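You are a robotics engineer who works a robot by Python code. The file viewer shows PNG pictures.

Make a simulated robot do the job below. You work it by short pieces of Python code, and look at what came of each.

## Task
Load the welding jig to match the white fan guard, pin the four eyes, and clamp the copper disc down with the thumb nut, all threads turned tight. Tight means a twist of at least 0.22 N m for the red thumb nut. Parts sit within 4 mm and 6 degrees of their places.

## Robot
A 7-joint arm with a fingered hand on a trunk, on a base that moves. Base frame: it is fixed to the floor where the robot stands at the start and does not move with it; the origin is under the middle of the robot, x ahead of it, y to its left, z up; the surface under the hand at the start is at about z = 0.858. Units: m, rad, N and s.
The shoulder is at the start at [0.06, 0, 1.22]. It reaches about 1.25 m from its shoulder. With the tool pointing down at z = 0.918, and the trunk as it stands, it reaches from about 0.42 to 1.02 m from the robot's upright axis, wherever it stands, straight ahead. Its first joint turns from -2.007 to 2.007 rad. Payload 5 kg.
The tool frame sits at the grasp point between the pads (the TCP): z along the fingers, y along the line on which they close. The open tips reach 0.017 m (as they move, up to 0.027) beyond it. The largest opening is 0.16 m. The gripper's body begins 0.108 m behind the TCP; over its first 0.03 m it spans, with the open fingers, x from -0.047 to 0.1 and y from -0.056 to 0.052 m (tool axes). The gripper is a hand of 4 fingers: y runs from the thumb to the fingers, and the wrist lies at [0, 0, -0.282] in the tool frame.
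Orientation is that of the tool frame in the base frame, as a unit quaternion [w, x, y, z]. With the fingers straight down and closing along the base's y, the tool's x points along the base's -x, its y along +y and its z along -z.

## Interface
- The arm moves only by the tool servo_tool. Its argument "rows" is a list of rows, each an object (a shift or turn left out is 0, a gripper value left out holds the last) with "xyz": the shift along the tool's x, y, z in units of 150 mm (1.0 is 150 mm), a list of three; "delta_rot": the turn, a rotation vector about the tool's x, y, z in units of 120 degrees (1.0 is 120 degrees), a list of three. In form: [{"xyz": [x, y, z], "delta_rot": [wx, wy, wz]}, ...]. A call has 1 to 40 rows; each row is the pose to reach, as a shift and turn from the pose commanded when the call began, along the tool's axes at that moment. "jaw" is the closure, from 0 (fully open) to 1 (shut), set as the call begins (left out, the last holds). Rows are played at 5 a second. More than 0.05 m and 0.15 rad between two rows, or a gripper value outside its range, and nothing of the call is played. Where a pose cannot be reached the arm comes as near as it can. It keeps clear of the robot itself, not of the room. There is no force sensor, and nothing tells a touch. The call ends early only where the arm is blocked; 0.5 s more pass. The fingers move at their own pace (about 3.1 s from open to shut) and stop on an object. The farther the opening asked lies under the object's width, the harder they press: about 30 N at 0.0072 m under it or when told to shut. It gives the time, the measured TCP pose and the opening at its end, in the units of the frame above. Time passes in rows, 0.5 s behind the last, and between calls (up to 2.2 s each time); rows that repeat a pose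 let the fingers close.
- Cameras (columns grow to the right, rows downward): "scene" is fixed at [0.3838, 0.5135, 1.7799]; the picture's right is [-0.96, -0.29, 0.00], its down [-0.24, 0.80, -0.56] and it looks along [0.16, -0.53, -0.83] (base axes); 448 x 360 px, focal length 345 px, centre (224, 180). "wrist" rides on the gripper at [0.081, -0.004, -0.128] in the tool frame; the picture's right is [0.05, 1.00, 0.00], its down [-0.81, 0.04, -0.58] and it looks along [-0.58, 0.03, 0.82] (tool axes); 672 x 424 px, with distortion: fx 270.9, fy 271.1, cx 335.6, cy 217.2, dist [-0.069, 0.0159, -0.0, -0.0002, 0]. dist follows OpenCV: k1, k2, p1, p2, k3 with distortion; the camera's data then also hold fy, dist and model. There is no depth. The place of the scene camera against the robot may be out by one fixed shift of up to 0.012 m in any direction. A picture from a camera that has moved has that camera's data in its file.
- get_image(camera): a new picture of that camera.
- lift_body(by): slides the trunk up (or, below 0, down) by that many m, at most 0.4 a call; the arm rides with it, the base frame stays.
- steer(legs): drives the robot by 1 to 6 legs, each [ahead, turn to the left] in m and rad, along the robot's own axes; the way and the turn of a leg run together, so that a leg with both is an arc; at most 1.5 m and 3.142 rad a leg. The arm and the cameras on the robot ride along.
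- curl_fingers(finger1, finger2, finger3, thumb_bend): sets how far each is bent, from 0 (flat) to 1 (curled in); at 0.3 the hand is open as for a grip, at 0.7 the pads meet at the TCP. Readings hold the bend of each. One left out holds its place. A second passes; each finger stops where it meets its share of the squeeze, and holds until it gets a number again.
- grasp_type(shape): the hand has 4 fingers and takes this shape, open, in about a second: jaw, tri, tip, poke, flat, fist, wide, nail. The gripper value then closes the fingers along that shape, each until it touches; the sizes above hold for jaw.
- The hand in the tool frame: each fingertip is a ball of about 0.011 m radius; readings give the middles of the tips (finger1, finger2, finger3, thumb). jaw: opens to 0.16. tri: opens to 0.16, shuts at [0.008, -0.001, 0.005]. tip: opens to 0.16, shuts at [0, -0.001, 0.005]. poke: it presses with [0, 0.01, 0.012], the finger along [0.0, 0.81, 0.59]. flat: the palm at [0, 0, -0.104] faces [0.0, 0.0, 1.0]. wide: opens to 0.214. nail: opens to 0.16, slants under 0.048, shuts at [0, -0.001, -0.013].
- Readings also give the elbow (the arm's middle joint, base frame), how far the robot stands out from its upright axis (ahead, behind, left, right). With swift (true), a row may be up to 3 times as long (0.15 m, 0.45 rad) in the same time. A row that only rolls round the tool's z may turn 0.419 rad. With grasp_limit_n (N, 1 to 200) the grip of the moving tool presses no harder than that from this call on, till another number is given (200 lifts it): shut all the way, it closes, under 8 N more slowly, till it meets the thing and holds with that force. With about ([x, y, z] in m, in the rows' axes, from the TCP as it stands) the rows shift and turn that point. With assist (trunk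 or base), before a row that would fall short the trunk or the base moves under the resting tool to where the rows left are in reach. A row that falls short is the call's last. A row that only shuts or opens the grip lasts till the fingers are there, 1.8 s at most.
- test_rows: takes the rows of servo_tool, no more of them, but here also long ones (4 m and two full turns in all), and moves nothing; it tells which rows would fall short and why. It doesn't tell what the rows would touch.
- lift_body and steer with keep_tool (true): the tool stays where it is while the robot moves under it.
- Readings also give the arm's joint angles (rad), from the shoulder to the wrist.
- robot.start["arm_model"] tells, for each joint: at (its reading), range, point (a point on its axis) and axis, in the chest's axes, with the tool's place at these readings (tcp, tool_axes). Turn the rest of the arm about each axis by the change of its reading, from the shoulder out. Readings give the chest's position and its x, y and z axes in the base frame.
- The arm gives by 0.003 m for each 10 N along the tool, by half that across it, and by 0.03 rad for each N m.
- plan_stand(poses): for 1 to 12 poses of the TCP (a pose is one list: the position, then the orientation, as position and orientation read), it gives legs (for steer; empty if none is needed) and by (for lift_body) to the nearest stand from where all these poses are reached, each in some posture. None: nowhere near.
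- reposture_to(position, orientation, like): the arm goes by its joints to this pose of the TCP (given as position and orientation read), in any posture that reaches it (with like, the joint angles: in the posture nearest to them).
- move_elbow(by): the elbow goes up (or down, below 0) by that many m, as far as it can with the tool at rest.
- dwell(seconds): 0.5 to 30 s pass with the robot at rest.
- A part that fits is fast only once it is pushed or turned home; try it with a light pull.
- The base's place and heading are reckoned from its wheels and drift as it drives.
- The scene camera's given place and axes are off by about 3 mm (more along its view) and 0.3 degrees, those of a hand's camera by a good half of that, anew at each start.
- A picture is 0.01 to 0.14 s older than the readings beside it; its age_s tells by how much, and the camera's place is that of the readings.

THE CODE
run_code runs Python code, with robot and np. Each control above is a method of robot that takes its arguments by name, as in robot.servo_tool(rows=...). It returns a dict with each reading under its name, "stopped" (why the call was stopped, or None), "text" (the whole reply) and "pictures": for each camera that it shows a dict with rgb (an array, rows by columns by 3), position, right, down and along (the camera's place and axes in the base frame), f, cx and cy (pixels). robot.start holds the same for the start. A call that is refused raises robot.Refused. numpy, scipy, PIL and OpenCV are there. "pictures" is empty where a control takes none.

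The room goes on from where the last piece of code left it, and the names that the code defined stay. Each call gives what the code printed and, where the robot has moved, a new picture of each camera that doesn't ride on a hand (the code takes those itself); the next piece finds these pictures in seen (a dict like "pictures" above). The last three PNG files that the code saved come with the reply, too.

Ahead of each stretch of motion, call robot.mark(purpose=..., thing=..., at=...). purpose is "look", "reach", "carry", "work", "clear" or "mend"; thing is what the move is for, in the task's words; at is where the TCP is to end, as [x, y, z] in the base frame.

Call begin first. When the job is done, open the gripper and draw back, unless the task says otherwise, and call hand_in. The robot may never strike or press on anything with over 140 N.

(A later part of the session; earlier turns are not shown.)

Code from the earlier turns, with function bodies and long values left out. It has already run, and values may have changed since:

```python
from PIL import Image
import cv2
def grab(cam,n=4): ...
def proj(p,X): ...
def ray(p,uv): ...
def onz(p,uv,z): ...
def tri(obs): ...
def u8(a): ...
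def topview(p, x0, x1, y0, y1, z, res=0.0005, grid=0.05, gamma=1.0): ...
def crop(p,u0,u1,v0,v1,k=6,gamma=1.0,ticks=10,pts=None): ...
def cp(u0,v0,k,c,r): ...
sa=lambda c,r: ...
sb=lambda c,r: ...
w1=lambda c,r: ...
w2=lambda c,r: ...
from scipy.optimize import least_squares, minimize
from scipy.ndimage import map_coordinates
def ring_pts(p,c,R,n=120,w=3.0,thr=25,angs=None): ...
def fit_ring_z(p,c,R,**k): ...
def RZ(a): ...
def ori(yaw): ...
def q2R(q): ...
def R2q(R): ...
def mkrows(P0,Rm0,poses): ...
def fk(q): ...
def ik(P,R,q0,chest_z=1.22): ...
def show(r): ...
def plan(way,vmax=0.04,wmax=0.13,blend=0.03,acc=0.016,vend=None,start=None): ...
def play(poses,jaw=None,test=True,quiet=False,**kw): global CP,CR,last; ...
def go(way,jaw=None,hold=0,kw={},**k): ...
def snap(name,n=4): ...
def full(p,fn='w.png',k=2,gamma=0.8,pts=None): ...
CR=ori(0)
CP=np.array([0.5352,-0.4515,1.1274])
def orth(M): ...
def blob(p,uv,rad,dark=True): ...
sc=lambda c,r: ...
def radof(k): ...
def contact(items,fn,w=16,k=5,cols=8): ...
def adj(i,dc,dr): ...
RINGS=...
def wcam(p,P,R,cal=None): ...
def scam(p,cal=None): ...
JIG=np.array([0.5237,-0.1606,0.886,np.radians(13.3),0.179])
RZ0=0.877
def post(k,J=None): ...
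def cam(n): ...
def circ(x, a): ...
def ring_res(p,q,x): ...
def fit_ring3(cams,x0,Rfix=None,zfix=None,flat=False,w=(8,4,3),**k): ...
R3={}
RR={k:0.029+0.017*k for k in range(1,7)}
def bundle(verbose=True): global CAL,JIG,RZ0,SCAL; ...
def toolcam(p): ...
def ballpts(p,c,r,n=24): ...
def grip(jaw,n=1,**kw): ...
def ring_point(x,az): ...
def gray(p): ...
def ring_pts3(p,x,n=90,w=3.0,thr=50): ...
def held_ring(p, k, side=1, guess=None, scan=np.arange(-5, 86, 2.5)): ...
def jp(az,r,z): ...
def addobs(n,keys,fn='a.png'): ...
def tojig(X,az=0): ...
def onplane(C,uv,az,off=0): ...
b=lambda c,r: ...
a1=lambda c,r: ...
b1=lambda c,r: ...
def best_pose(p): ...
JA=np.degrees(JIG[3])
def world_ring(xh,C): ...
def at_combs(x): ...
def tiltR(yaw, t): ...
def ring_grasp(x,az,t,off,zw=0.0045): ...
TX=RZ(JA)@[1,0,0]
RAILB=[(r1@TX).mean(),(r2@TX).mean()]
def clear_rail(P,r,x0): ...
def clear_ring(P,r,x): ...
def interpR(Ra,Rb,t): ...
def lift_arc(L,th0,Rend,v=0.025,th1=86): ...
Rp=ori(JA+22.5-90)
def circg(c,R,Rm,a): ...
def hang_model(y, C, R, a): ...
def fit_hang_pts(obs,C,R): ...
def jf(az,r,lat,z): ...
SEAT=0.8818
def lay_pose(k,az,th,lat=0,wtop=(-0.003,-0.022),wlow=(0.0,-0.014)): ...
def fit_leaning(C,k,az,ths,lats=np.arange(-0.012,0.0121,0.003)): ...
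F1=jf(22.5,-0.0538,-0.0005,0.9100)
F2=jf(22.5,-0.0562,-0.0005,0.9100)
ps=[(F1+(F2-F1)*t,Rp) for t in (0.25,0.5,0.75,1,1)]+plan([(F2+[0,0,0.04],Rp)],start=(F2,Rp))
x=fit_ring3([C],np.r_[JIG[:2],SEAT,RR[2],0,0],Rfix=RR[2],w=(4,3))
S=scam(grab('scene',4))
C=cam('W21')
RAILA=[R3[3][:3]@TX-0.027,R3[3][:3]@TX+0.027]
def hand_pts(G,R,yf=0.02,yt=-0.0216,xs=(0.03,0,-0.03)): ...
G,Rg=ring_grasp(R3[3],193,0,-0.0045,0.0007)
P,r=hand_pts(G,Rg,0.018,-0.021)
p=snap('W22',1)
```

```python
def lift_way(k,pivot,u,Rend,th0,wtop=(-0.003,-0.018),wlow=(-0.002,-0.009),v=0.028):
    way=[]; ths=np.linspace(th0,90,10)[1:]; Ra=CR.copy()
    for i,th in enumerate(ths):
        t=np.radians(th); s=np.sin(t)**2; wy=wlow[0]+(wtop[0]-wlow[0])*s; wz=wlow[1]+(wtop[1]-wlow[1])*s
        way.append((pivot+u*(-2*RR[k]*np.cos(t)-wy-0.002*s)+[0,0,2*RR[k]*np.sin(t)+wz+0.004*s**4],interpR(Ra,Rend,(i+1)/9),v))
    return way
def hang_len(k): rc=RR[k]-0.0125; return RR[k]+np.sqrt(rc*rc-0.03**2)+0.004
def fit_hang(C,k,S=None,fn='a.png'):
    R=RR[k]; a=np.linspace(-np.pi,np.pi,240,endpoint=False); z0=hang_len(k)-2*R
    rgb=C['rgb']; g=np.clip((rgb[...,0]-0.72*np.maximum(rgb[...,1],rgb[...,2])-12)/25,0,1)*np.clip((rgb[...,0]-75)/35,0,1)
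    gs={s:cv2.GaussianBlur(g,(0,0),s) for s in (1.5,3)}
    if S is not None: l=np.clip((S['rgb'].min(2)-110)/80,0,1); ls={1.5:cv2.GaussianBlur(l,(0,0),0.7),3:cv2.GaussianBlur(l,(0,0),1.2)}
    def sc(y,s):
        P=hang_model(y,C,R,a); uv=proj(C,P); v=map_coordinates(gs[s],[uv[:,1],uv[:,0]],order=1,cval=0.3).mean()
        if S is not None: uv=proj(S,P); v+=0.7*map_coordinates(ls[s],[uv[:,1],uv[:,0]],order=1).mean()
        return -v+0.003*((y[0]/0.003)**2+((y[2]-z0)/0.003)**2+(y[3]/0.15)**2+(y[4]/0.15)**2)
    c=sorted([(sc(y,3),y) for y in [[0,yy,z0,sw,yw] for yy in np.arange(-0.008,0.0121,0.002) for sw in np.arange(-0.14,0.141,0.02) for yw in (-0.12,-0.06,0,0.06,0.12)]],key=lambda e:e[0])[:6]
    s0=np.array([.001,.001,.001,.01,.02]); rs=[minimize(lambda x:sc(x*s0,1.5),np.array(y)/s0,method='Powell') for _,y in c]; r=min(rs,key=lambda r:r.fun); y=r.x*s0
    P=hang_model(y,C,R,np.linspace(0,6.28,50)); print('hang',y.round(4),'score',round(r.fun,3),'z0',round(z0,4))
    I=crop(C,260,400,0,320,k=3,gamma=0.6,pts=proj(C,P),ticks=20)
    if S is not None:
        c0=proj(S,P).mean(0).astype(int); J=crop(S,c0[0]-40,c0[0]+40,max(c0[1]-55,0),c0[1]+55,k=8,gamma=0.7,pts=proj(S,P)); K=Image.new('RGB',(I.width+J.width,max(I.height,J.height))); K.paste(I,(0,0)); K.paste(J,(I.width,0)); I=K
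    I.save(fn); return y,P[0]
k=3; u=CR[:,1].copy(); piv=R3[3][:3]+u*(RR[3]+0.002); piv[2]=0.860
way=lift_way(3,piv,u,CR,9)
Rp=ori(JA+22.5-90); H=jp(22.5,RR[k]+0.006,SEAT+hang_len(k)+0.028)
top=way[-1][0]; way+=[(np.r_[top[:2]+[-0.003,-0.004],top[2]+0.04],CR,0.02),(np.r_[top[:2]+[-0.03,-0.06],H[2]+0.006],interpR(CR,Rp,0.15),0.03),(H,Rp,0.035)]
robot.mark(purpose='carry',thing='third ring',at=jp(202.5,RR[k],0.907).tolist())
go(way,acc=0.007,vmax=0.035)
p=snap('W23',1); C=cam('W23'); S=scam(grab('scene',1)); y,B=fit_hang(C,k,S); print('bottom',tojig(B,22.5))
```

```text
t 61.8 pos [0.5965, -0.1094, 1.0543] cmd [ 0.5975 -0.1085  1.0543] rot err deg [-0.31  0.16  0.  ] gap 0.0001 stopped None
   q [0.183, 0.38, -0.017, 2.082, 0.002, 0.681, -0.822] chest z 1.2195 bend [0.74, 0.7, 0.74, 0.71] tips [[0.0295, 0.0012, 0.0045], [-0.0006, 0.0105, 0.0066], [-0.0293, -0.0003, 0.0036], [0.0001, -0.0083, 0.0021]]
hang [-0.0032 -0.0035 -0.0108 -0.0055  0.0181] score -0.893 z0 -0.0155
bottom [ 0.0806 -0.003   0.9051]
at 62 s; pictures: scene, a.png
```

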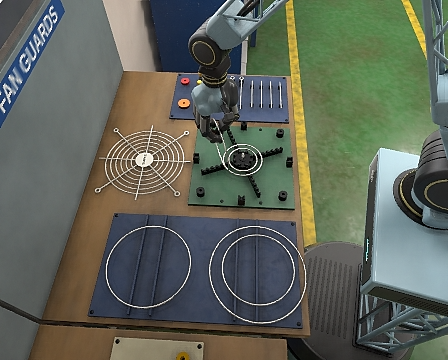

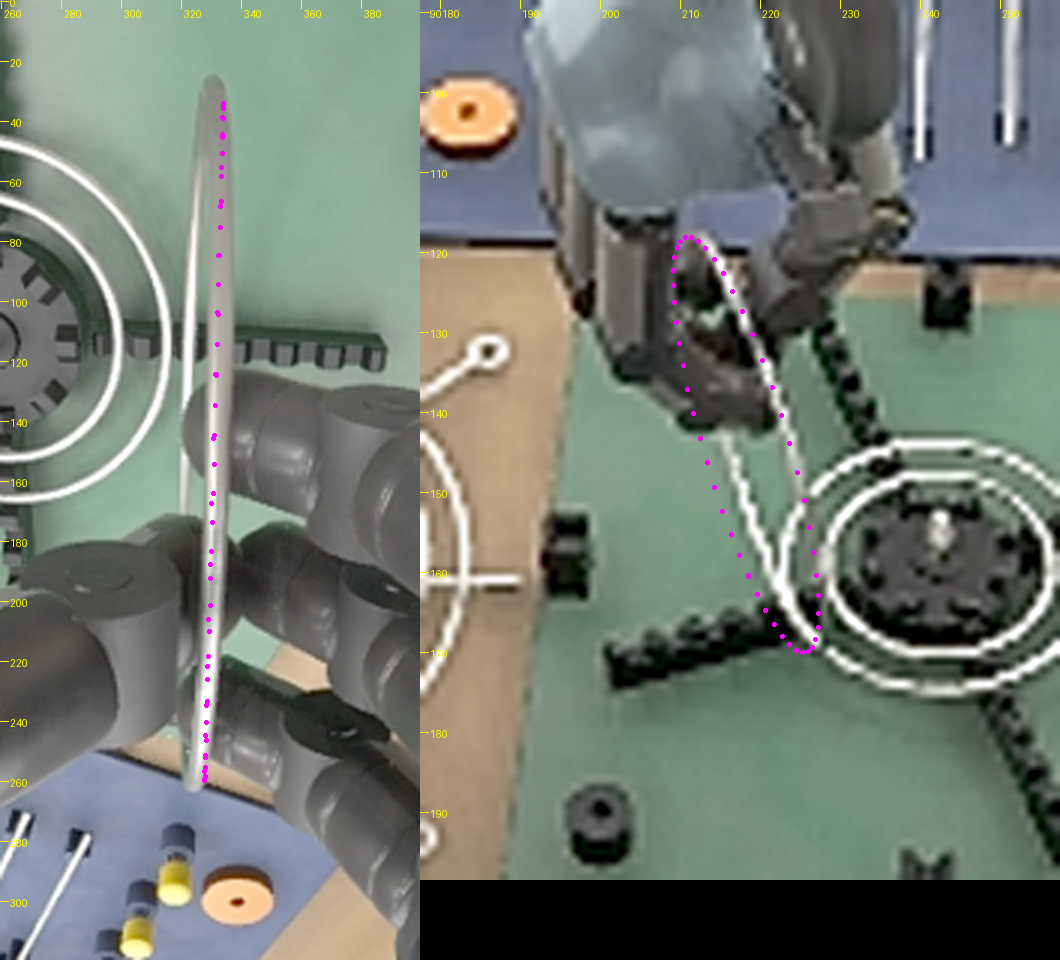

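```python
qw=np.array([cp(260,0,3,*u) for u in [(190,240),(187,330),(184,480),(221,240),(220,360),(216,540),(209,690),(202,760),(213,86),(195,784)]])
def hang_from(qw,k,qs=None):
    global P,y
    y,res=fit_hang_pts([(C,qw,0.5)]+([(S,qs,0.5)] if qs is not None else []),C,RR[k]); print(y.round(4),res.round(1))
    P=hang_model(y,C,RR[k],np.linspace(0,6.28,60)); print('bottom in jig frame',tojig(P[0],AZ),'TCP',tojig(C['P'],AZ))
    I=crop(C,260,400,0,320,k=3,gamma=0.6,pts=proj(C,P),ticks=20); c0=proj(S,P).mean(0).astype(int)
    J=crop(S,c0[0]-40,c0[0]+40,max(c0[1]-60,0),c0[1]+60,k=8,gamma=0.7,pts=proj(S,P)); K=Image.new('RGB',(I.width+J.width,max(I.height,J.height))); K.paste(I,(0,0)); K.paste(J,(I.width,0)); K.save('a.png')
AZ=22.5
c0=proj(S,hang_model(y,C,RR[k],np.linspace(0,6.28,50))).mean(0).astype(int)
qs=np.array([cp(c0[0]-40,c0[1]-55,8,a_-420,b_) for a_,b_ in [(703,238),(735,280),(775,390),(803,490),(730,445),(755,525),(785,600),(812,640)]])
hang_from(qw,3,qs)
```

```text
[ 0.0008 -0.003  -0.0161 -0.0726 -0.004 ] [ 0.9  0.3  0.1  0.3  0.3  0.2  0.2  0.1  0.2  0.1  0.2  1.   0.   0.8
  0.2  0.8  1.2  0.4 -2.4 -0.1  0.2]
bottom in jig frame [0.0705 0.0012 0.9108] TCP [8.4900e-02 2.0000e-04 1.0543e+00]
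at 62 s; pictures: a.png
```

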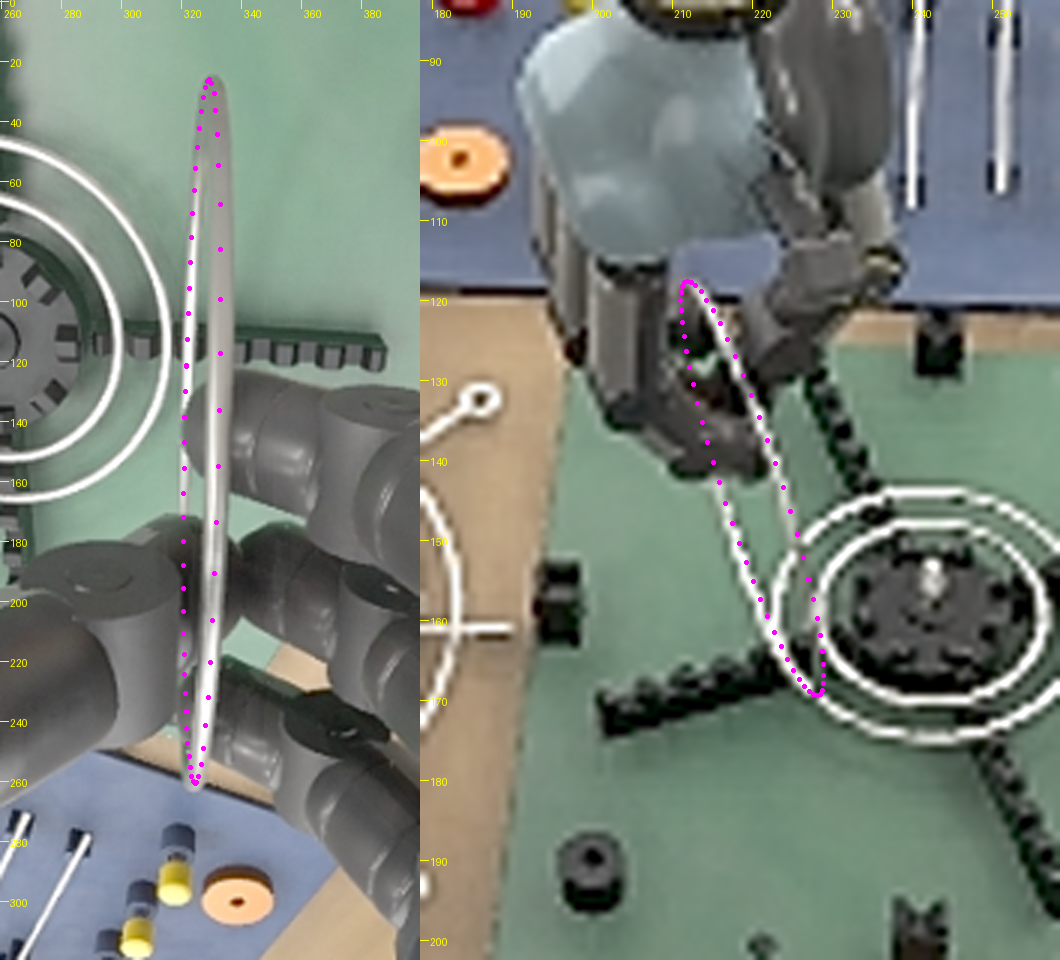

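```python
def lay(k,B,wtop,wlow,zend=0.9065):
    d=np.array([RR[k],0,SEAT])-tojig(B,AZ); T1=CP+RZ(JA+AZ)@d; lat=tojig(T1,AZ)[1]
    thE=np.degrees(np.arcsin((zend-wlow[1]-SEAT)/(2*RR[k])))
    for i in range(3): thE+=np.degrees((zend-lay_pose(k,AZ,thE,0,wtop,wlow)[2])/(2*RR[k]))
    print('T1',tojig(T1,AZ),'arc start',tojig(lay_pose(k,AZ,90,lat,wtop,wlow),AZ),'end',thE,tojig(lay_pose(k,AZ,thE,0,wtop,wlow),AZ))
    ths=np.linspace(88,thE,12)
    way=[(T1+[0,0,0.014],Rp,0.008),(T1+[0,0,-0.001],Rp,0.005)]+[(lay_pose(k,AZ,th,lat*(1-i/11),wtop,wlow),Rp,0.012 if i==0 else 0.027) for i,th in enumerate(ths)]
    go(way,acc=0.006,blend=0.008)
    return thE
thE=lay(3,P[0],(-0.003,-0.018),(0.0,-0.0155))
p=snap('W24',1); C=cam('W24'); x=fit_leaning(C,k,AZ,np.arange(thE-5,thE+5,1.))
full(C,gamma=0.6,pts=proj(C,circ(x,np.linspace(0,6.28,30))))
```

```text
T1 [ 0.0955 -0.0012  1.0253] arc start [ 0.083  -0.0012  1.0238] end 14.610346918043513 [-0.0746  0.      0.9065]
t 66.1 pos [0.467, -0.2032, 0.9076] cmd [ 0.4669 -0.202   0.9065] rot err deg [ 0.1  -0.05  0.05] gap 0.0001 stopped None
   q [0.461, 0.546, -0.002, 2.34, 0.005, 0.253, -1.087] chest z 1.2195 bend [0.73, 0.7, 0.73, 0.71] tips [[0.0295, 0.0012, 0.0045], [-0.0006, 0.0105, 0.0066], [-0.0301, 0.001, 0.0037], [0.0001, -0.0083, 0.0021]]
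ring [ 0.5277 -0.1577  0.9037  0.08  ] tilt deg [-10.1   9.6] n [59] res px 0.09
  centre [6.000e-04 6.000e-04 9.037e-01] low [0.0768 0.0154 0.8844] high [-0.0757 -0.0139  0.923 ] high in tool [-0.0137 -0.0009 -0.016 ]
  combs {22.5: (-1.7, 3.5), 112.5: (0.6, 18.8), -157.5: (-2.9, 41.4), -67.5: (-0.7, 26.3)}
at 66 s; pictures: scene, w.png
```

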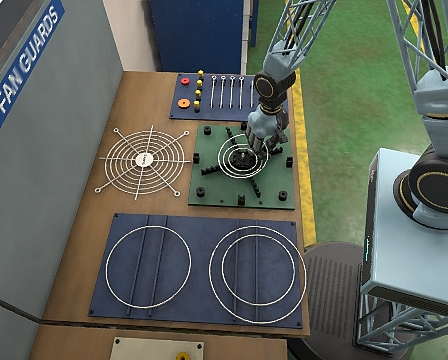

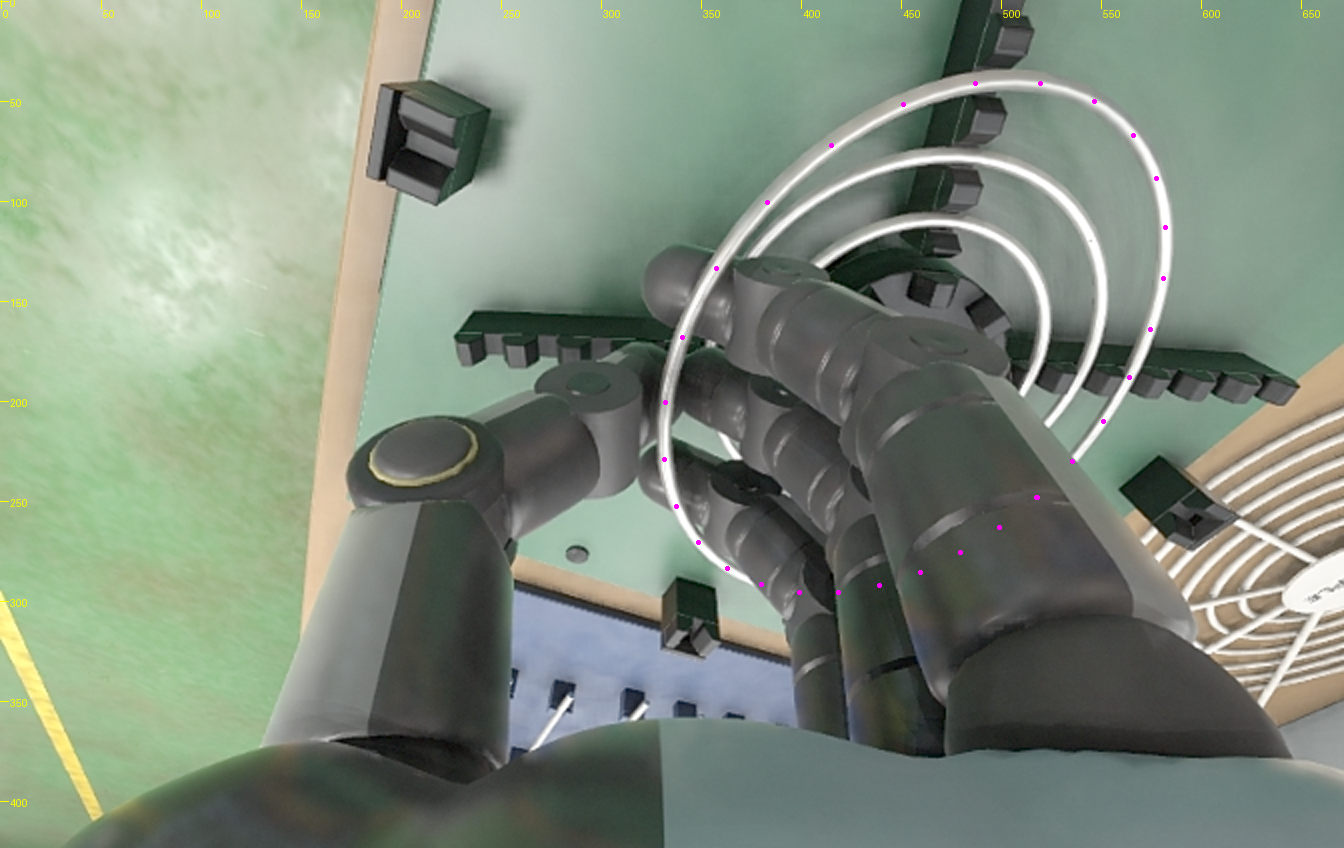

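```python
def release_ring(k,gap=0.019,up=0.04,dr=0.0):
    global C
    F1=CP.copy(); F2=F1+RZ(JA+AZ)@[dr,0,0]
    robot.mark(purpose='clear',thing='ring',at=(F2+[0,0,up]).tolist())
    ps=[(F1+(F2-F1)*t,Rp) for t in (0.3,0.7,1,1)]+plan([(F2+[0,0,up],Rp)],start=(F2,Rp),vend=0.008)
    play(ps,jaw=1-gap/0.16)
    p=snap('R%d'%k,1); C=cam('R%d'%k)
    for j in range(1,k+1):
        x=fit_ring3([C],np.r_[JIG[:2],SEAT,RR[j],0,0],Rfix=RR[j],w=(4,3)); print(j,at_combs(x))
    full(p,gamma=0.6)
release_ring(3,dr=-0.001)
```

```text
t 68.7 pos [0.4658, -0.2026, 0.9453] cmd [ 0.4661 -0.2026  0.9465] rot err deg [ 0.1  -0.05  0.05] gap 0.0195 stopped None
   q [0.449, 0.459, -0.017, 2.346, 0.028, 0.333, -1.112] chest z 1.22 bend [0.65, 0.65, 0.65, 0.65] tips [[0.0307, 0.0198, 0.0061], [-0.0003, 0.0203, 0.0062], [-0.0304, 0.0204, 0.0055], [-0.0001, -0.0216, 0.0038]]
ring [ 0.5276 -0.1585  0.8819  0.046 ] tilt deg [-0. -0.] n [32] res px 0.05
1 {22.5: (0.0, 0.6), 112.5: (0.1, 0.6), -157.5: (-0.0, 0.7), -67.5: (-0.1, 0.7)}
ring [ 0.5283 -0.1585  0.8819  0.063 ] tilt deg [-0.1 -0.1] n [49] res px 0.05
2 {22.5: (0.6, 0.6), 112.5: (-0.3, 0.5), -157.5: (-0.6, 0.7), -67.5: (0.3, 0.8)}
ring [ 0.5284 -0.1584  0.8817  0.08  ] tilt deg [ 0.2 -0. ] n [58] res px 0.05
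3 {22.5: (0.7, 0.6), 112.5: (-0.3, 0.6), -157.5: (-0.7, 0.2), -67.5: (0.3, 0.3)}
at 69 s; pictures: scene, w.png
```

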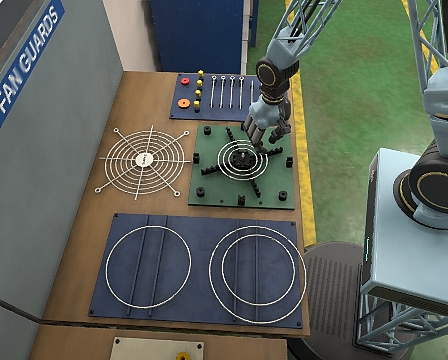

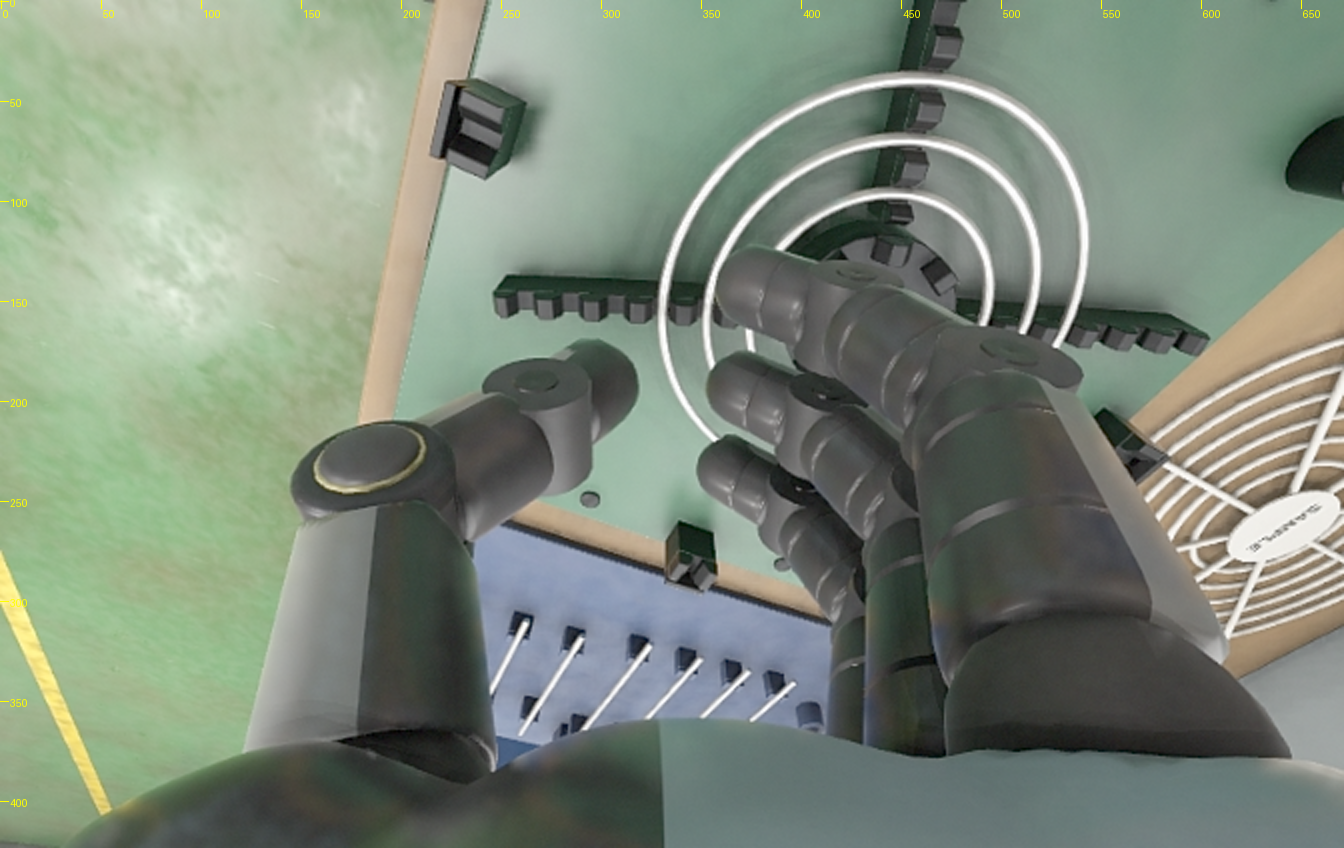

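```python
S=scam(grab('scene',4))
R3[4]=fit_ring3([S],np.r_[R3[4][:2],RZ0,RR[4],0,0],Rfix=RR[4],zfix=RZ0,flat=True)
R3[6]=fit_ring3([S,cam('W13')],R3[6],Rfix=RR[6],w=(8,4,3))
for az in (134,138,142,146,150):
    G,Rg=ring_grasp(R3[4],az,0,-0.004,0.0007); P,r=hand_pts(G,Rg,0.018,-0.021)
    t=robot.test_rows(rows=mkrows(CP,CR,plan([(G+[0.02,-0.02,0.05],Rg),(G+[0,0,0.025],Rg),(G,Rg),(G+[0.005,-0.005,0.04],Rg)])))['text']
    print(az,G.round(4),np.round([clear_rail(P,r,RAILB[0]),clear_ring(P,r,R3[4]),clear_ring(P,r,R3[6]),(P[:,2]-r).min()-0.858],4),t[:120].split('\n')[0])
```

```text
ring [0.3956 0.1816 0.8759 0.097 ] tilt deg [0. 0.] n [87] res px 0.08
ring [0.3936 0.1894 0.8729 0.131 ] tilt deg [-0.1 -6.2] n [89, 28] res px 0.09
134 [0.331  0.2485 0.8766] [-0.0013  0.0028  0.0111  0.0013] would fall short: row 7, 8, 9, 10, 11, 12, 13, 14, 15, 16, 17 (row 7: joint 4 at its end (1 is at the shoulder); short b
138 [0.3265 0.2438 0.8766] [0.0027 0.0028 0.0111 0.0013] would fall short: row 6, 7, 8, 9, 10, 11, 12, 13, 14, 15, 16, 17 (row 6: joint 4 at its end (1 is at the shoulder); shor
142 [0.3223 0.2388 0.8766] [0.0064 0.0028 0.011  0.0013] would fall short: row 6, 7, 8, 9, 10, 11, 12, 13, 14, 15, 16 (row 6: joint 4 at its end (1 is at the shoulder); short by
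146 [0.3185 0.2336 0.8766] [0.0097 0.0028 0.0109 0.0013] would fall short: row 6, 7, 8, 9, 10, 11, 12, 13, 14, 15, 16 (row 6: joint 4 at its end (1 is at the shoulder); short by
150 [0.315  0.2281 0.8766] [0.0133 0.0028 0.0107 0.0013] would fall short: row 6, 7, 8, 9, 10, 11, 12, 13, 14, 15, 16 (row 6: joint 4 at its end (1 is at the shoulder); short by
at 69 s; pictures: scene
```

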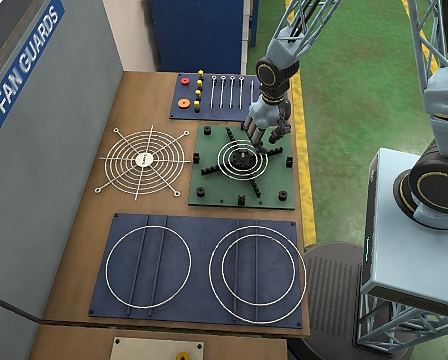

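```python
for az,tl in ((140,0),(140,3),(140,5)):
    G,Rg=ring_grasp(R3[4],az,tl,-0.004,0.0007+tl*0.0004); P,r=hand_pts(G,Rg,0.018,-0.021)
    way=[(np.array([0.45,0.08,0.945]),interpR(CR,Rg,0.65)),(G+[0.02,-0.012,0.05],Rg)]
    t=robot.test_rows(rows=mkrows(CP,CR,plan(way+[(G+[0,0,0.025],Rg),(G,Rg),(G+[0.005,-0.005,0.04],Rg)],blend=0.1)))['text']
    print(az,tl,G.round(4),np.round([clear_rail(P,r,RAILB[0]),clear_ring(P,r,R3[4]),clear_ring(P,r,R3[6]),(P[:,2]-r).min()-0.858],4),t[:200].split('\n')[0])
```

```text
140 0 [0.3243 0.2414 0.8766] [0.0045 0.0028 0.011  0.0013] every row is in reach
140 3 [0.3244 0.2413 0.8776] [0.0039 0.0026 0.0119 0.0014] every row is in reach
140 5 [0.3245 0.2412 0.8783] [0.0033 0.0026 0.0127 0.0014] every row is in reach
at 69 s; pictures: scene
```

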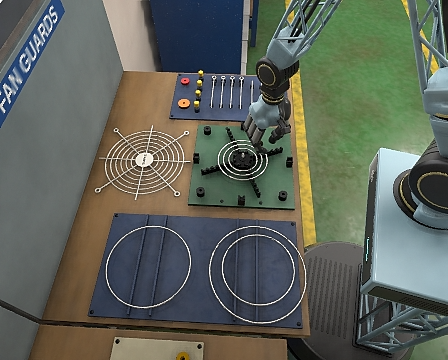

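```python
k=4; G,Rg=ring_grasp(R3[4],140,2,-0.004,0.0015)
robot.mark(purpose='reach',thing='fourth ring',at=G.tolist())
go([(np.array([0.45,0.08,0.95]),interpR(CR,Rg,0.65)),(G+[0.012,-0.008,0.04],Rg)],blend=0.1,jaw=1-0.016/0.16,vend=0.006)
p=snap('W25',1); C=cam('W25'); x=fit_ring3([C],R3[4],Rfix=RR[4],flat=True,w=(6,3))
assert np.linalg.norm(x[:3]-R3[4][:3])<0.002
R3[4]=x; G,Rg=ring_grasp(R3[4],140,2,-0.004,0.0015)
go([(G+[0,0,0.02],Rg,0.015),(G,Rg,0.01)],blend=0.01)
grip(1.0,n=2,grasp_limit_n=12)
p=snap('W26',1); full(p,'b.png'); xh,T=held_ring(p,4,scan=np.arange(-10,14,1.))
```

```text
t 72.2 pos [0.3354, 0.2336, 0.9185] cmd [0.3364 0.2333 0.9173] rot err deg [-0.17 -0.13  0.06] gap 0.0148 stopped None
   q [-0.881, 0.464, -0.222, 2.548, 0.731, 0.195, 0.654] chest z 1.2201 bend [0.66, 0.66, 0.66, 0.66] tips [[0.03, 0.0181, 0.0054], [-0.0006, 0.0181, 0.0061], [-0.0295, 0.0176, 0.0068], [0.0002, -0.0214, 0.0049]]
ring [0.3953 0.1808 0.8763 0.097 ] tilt deg [-0. -0.] n [56] res px 0.11
t 73.7 pos [0.3234, 0.2392, 0.8768] cmd [0.3241 0.2405 0.8776] rot err deg [-0.17 -0.13  0.21] gap 0.0148 stopped None
   q [-0.723, 0.564, -0.009, 2.55, 0.815, 0.051, 0.595] chest z 1.2201 bend [0.66, 0.66, 0.66, 0.66] tips [[0.03, 0.0181, 0.0054], [-0.0006, 0.0181, 0.0061], [-0.0295, 0.0176, 0.0068], [0.0002, -0.0214, 0.0049]]
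t 75.1 pos [0.3236, 0.2392, 0.8768] cmd [0.3241 0.2405 0.8776] rot err deg [-0.06 -0.08  0.21] gap 0.0 stopped None
   q [-0.719, 0.564, -0.007, 2.55, 0.815, 0.051, 0.593] chest z 1.2201 bend [0.72, 0.7, 0.72, 0.72] tips [[0.0301, 0.0056, 0.0042], [0.0, 0.0107, 0.0065], [-0.0301, 0.0051, 0.004], [-0.0003, -0.0086, 0.002]]
ring [0.001  0.0969 0.0072 0.097 ] tilt deg [-1.4 -0.9] n [31] res px 0.15
  pinch point (z up) [-0.     -0.      0.0095]
at 75 s; pictures: scene, b.png
```

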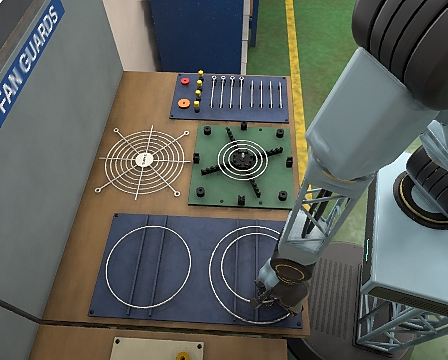

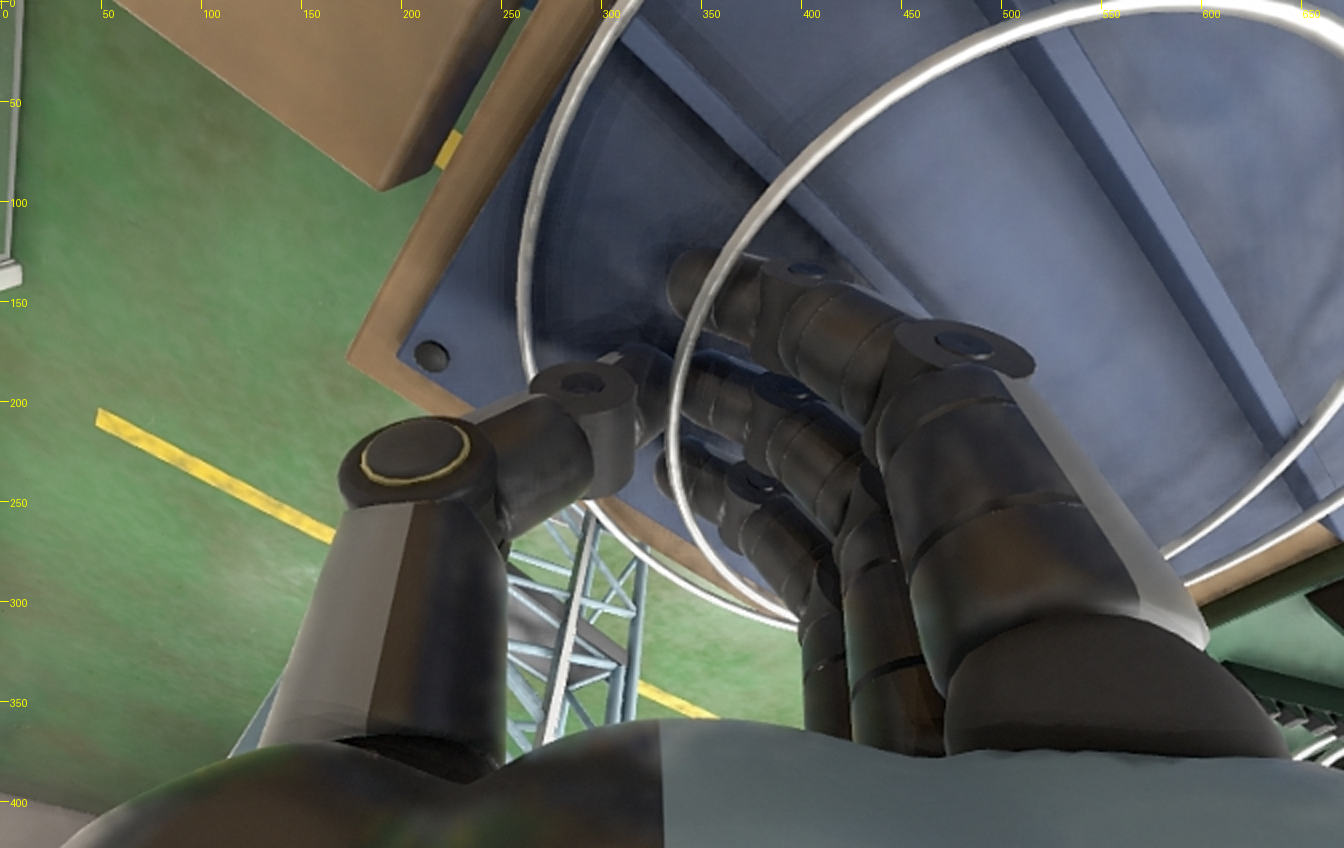

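```python
def raise_and_carry(k,piv,th0,Rtop,dr=0.014,clear=0.035):
    global C,S,Rp
    u=CR[:,1].copy(); u[2]=0; u/=np.linalg.norm(u)
    way=lift_way(k,piv,u,Rtop,th0,wtop=(-0.003,2*RR[k]*0+hang_len(k)-2*RR[k]))
    Rp=ori(JA+AZ-90); H=jp(AZ,RR[k]+dr,SEAT+hang_len(k)+0.026)
    top=way[-1][0]; d=H-top; d[2]=0; d/=np.linalg.norm(d); zc=max(top[2]+clear,H[2]+0.005)
    way+=[(np.r_[top[:2]+0.004*d[:2],top[2]+clear*0.8],Rtop,0.02),(np.r_[top[:2]+0.06*d[:2],zc],interpR(Rtop,Rp,0.2),0.03),(H,Rp,0.035)]
    go(way,acc=0.007,vmax=0.035)
    p=snap('H%d'%k,1); C=cam('H%d'%k); S=scam(grab('scene',1))
    P=hang_model([0,-0.003,hang_len(k)-2*RR[k],-0.06,0],C,RR[k],np.linspace(0,6.28,50)); c0=proj(S,P).mean(0).astype(int)
    global SC_O; SC_O=(c0[0]-40,max(c0[1]-60,0))
    I=crop(C,260,400,0,320,k=3,gamma=0.6,ticks=20); J=crop(S,SC_O[0],SC_O[0]+80,SC_O[1],SC_O[1]+120,k=8,gamma=0.7)
    K=Image.new('RGB',(I.width+J.width,max(I.height,J.height))); K.paste(I,(0,0)); K.paste(J,(I.width,0)); K.save('a.png')
u=CR[:,1].copy(); u[2]=0; u/=np.linalg.norm(u); piv=R3[4][:3]+u*(RR[4]+0.003); piv[2]=0.874
robot.mark(purpose='carry',thing='fourth ring',at=jp(202.5,RR[4],0.907).tolist())
raise_and_carry(4,piv,3.5,ori(-130))
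```

```text
t 81.0 pos [0.6172, -0.0942, 1.0878] cmd [ 0.6179 -0.094   1.0878] rot err deg [ 0.15  0.05 -0.25] gap 0.0 stopped None
   q [-0.251, 0.398, -0.503, 2.019, 0.267, 0.785, -1.028] chest z 1.2199 bend [0.73, 0.7, 0.73, 0.71] tips [[0.0302, 0.0025, 0.0038], [0.001, 0.0107, 0.0058], [-0.0301, 0.0018, 0.0037], [0.0001, -0.0071, 0.0029]]
at 81 s; pictures: scene, a.png
```

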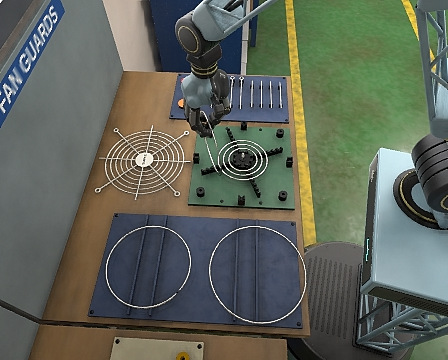

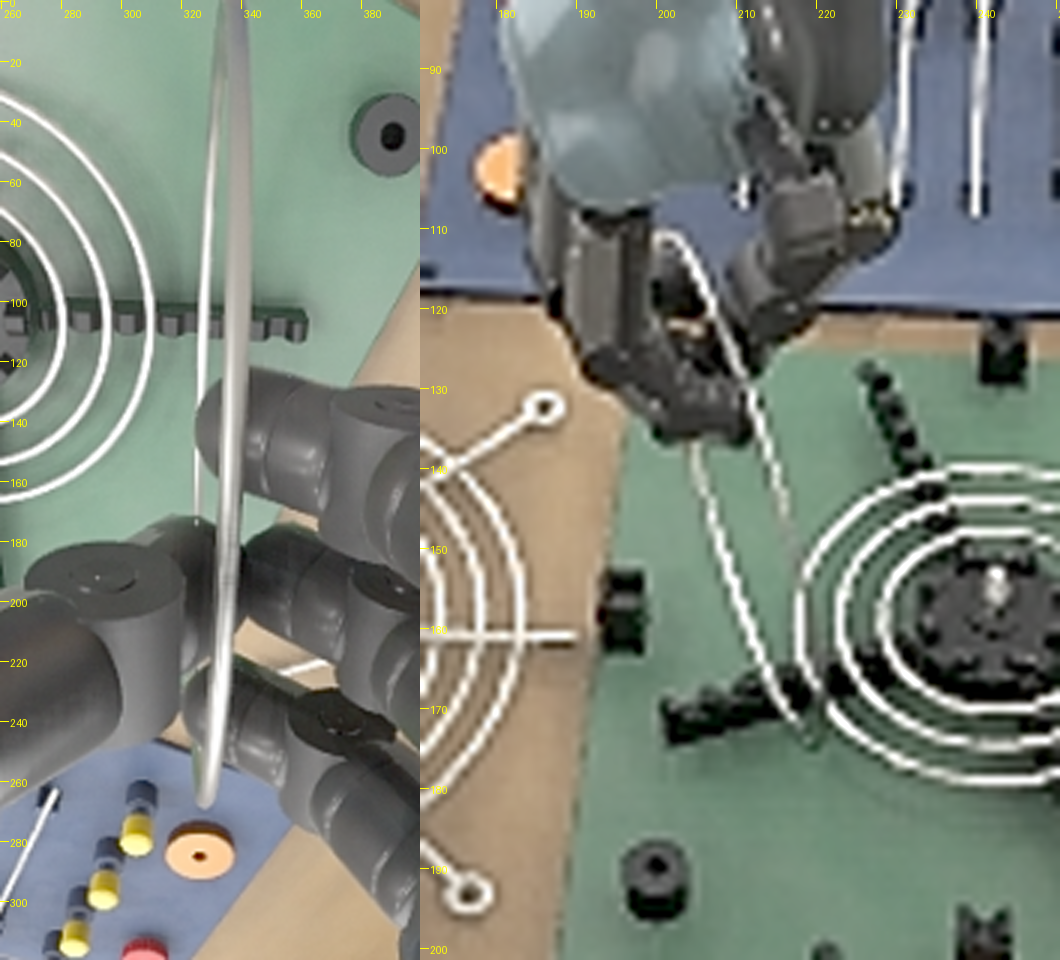

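```python
def QW(l): return np.array([cp(260,0,3,*u) for u in l])
def QS(l): return np.array([cp(SC_O[0],SC_O[1],8,a_-420,b_) for a_,b_ in l])
qw=QW([(216,120),(208,240),(204,330),(198,490),(238,100),(238,240),(234,400),(227,570),(217,720),(210,780),(205,800)])
qs=QS([(668,236),(700,280),(752,395),(783,505),(698,460),(722,555),(762,655),(797,722)])
hang_from(qw,4,qs)
```

```text
[ 0.0013 -0.0011 -0.0146 -0.0389 -0.0018] [ 0.9  0.3  0.2  0.4  0.7  0.   0.1  0.3  0.2  0.1  0.   0.8  0.5  0.8
  0.   1.   0.1  0.8  1.3 -1.3 -0.   0.3]
bottom in jig frame [0.102  0.0014 0.9086] TCP [1.1060e-01 1.0000e-04 1.0878e+00]
at 81 s; pictures: a.png
```

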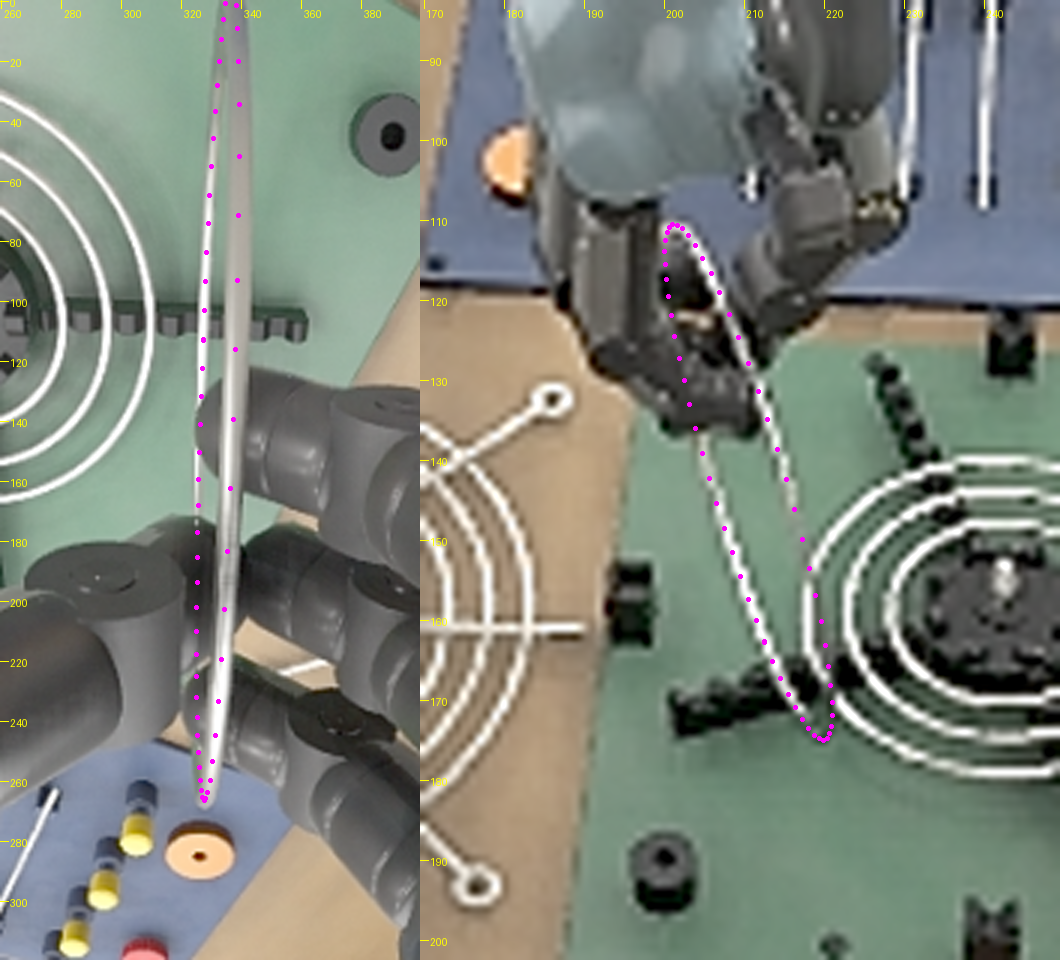

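```python
thE=lay(4,P[0],(-0.003,-0.0165),(-0.0015,-0.0145))
p=snap('W27',1); C=cam('W27'); x=fit_leaning(C,4,AZ,np.arange(thE-4,thE+4,.5))
full(C,gamma=0.6,pts=proj(C,circ(x,np.linspace(0,6.28,30))))
```

```text
T1 [ 0.106  -0.0014  1.061 ] arc start [ 0.1    -0.0014  1.0593] end 11.682285288244698 [-0.0914  0.      0.9065]
t 85.4 pos [0.4534, -0.2122, 0.9066] cmd [ 0.4533 -0.2118  0.9065] rot err deg [ 0.    0.   -0.25] gap 0.0 stopped None
   q [0.269, 0.555, -0.255, 2.358, 0.51, 0.276, -1.597] chest z 1.2199 bend [0.73, 0.69, 0.73, 0.7] tips [[0.0297, 0.002, 0.0043], [0.001, 0.0107, 0.0058], [-0.0301, 0.0018, 0.0037], [0.0001, -0.0071, 0.0029]]
ring [ 0.5284 -0.1567  0.9014  0.097 ] tilt deg [-8.7  7.9] n [51] res px 0.05
  centre [0.0017 0.001  0.9014] low [0.0946 0.0207 0.8816] high [-0.0911 -0.0188  0.9212] high in tool [-0.0185  0.0008 -0.0145]
  combs {22.5: (-0.2, 0.8), 112.5: (0.9, 16.2), -157.5: (-3.7, 39.5), -67.5: (-1.2, 24.7)}
at 85 s; pictures: scene, w.png
```

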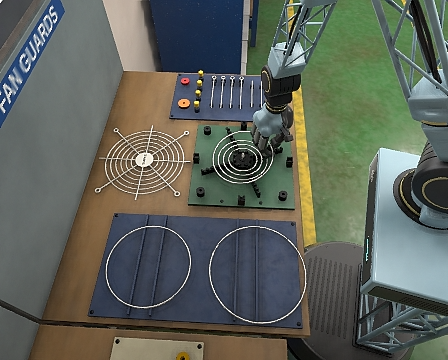

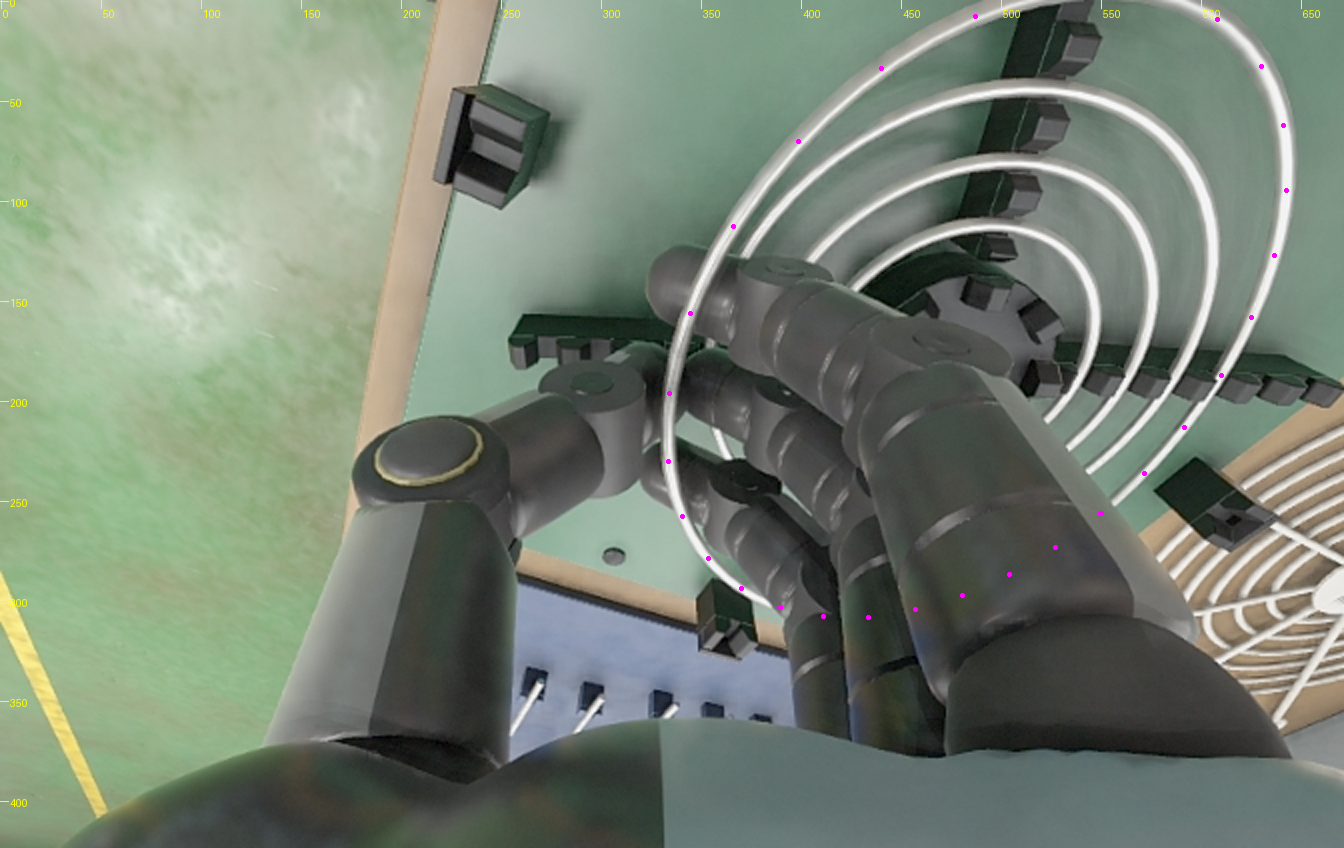

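```python
release_ring(4,gap=0.018,dr=-0.001)
```

```text
t 87.9 pos [0.4518, -0.2113, 0.9467] cmd [ 0.4524 -0.2124  0.9465] rot err deg [ 0.05 -0.15 -0.1 ] gap 0.0179 stopped None
   q [0.178, 0.476, -0.36, 2.363, 0.473, 0.363, -1.564] chest z 1.2199 bend [0.66, 0.66, 0.65, 0.65] tips [[0.0297, 0.0188, 0.0059], [-0.0001, 0.0193, 0.0072], [-0.0305, 0.0206, 0.0073], [-0.0003, -0.0226, 0.0039]]
ring [ 0.5274 -0.1586  0.8823  0.046 ] tilt deg [-0.1 -0.1] n [32] res px 0.03
1 {22.5: (-0.2, 1.0), 112.5: (0.1, 0.9), -157.5: (0.2, 1.0), -67.5: (-0.1, 1.2)}
ring [ 0.5282 -0.1585  0.8821  0.063 ] tilt deg [-0.1 -0.1] n [38] res px 0.05
2 {22.5: (0.5, 0.9), 112.5: (-0.3, 0.7), -157.5: (-0.5, 0.8), -67.5: (0.3, 1.0)}
ring [ 0.5282 -0.1585  0.8822  0.08  ] tilt deg [0.1 0. ] n [52] res px 0.07
3 {22.5: (0.5, 0.9), 112.5: (-0.2, 1.1), -157.5: (-0.5, 0.8), -67.5: (0.2, 0.7)}
ring [ 0.5279 -0.1587  0.8821  0.097 ] tilt deg [0.1 0. ] n [59] res px 0.06
4 {22.5: (0.2, 0.9), 112.5: (-0.3, 1.0), -157.5: (-0.2, 0.7), -67.5: (0.3, 0.6)}
at 88 s; pictures: scene, w.png
```

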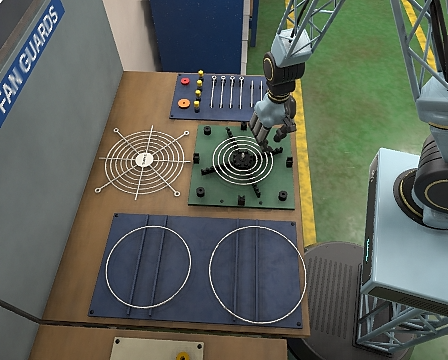

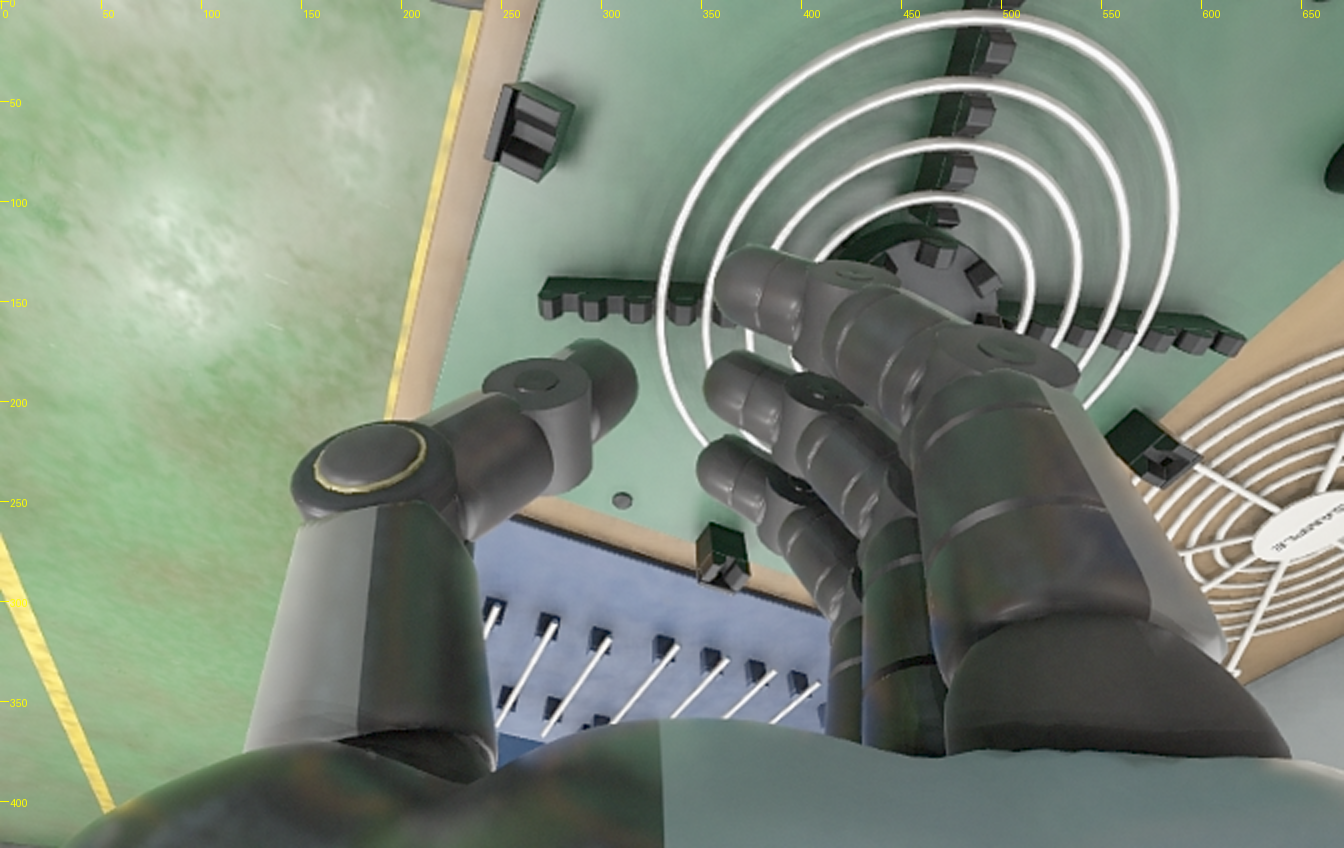

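```python
k=5; G,Rg=ring_grasp(R3[5],193,0,-0.0035,0.0007)
robot.mark(purpose='reach',thing='fifth ring',at=G.tolist())
go([(G+[-0.003,-0.015,0.04],Rg)],vend=0.006)
p=snap('W28',1); C=cam('W28'); x=fit_ring3([C,scam(grab('scene',2))],R3[5],Rfix=RR[5],flat=True,w=(6,3))
assert np.linalg.norm(x[:3]-R3[5][:3])<0.002
R3[5]=x; G,Rg=ring_grasp(R3[5],193,0,-0.0035,0.0007)
go([(G+[0,0,0.02],Rg,0.015),(G,Rg,0.01)],blend=0.01)
grip(1.0,n=2,grasp_limit_n=12)
p=snap('W29',1); full(p,'b.png'); xh,T=held_ring(p,5,scan=np.arange(-10,14,1.))
```

```text
t 91.3 pos [0.5732, 0.2144, 0.9185] cmd [0.5743 0.2145 0.9167] rot err deg [-0.07 -0.09 -0.09] gap 0.0179 stopped None
   q [-0.81, 0.688, -0.501, 2.093, 0.656, 0.517, -0.403] chest z 1.22 bend [0.66, 0.66, 0.65, 0.65] tips [[0.0297, 0.0188, 0.0059], [-0.0001, 0.0193, 0.0072], [-0.0305, 0.0206, 0.0073], [-0.0003, -0.0226, 0.0039]]
ring [0.6852 0.2542 0.8756 0.114 ] tilt deg [-0.  0.] n [20, 62] res px 0.09
t 92.8 pos [0.5763, 0.2287, 0.8772] cmd [0.5775 0.2294 0.8763] rot err deg [-0.07 -0.09 -0.09] gap 0.0181 stopped None
   q [-0.777, 0.759, -0.436, 2.061, 0.696, 0.466, -0.414] chest z 1.2201 bend [0.66, 0.66, 0.65, 0.65] tips [[0.03, 0.0186, 0.0061], [-0.0001, 0.0193, 0.0072], [-0.0305, 0.0206, 0.0073], [-0.0003, -0.0226, 0.0039]]
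t 93.9 pos [0.5762, 0.2287, 0.8769] cmd [0.5775 0.2294 0.8763] rot err deg [-0.07 -0.09 -0.09] gap 0.0003 stopped None
   q [-0.777, 0.759, -0.435, 2.061, 0.696, 0.464, -0.414] chest z 1.22 bend [0.71, 0.71, 0.71, 0.69] tips [[0.0304, 0.0078, 0.0052], [0.0002, 0.0086, 0.0067], [-0.0299, 0.0073, 0.0048], [0.0, -0.0127, 0.0028]]
ring [-0.0005  0.1115 -0.001   0.114 ] tilt deg [-3.2 -0.1] n [21] res px 0.06
  pinch point (z up) [ 0.0002 -0.0023  0.0053]
at 94 s; pictures: scene, b.png
```

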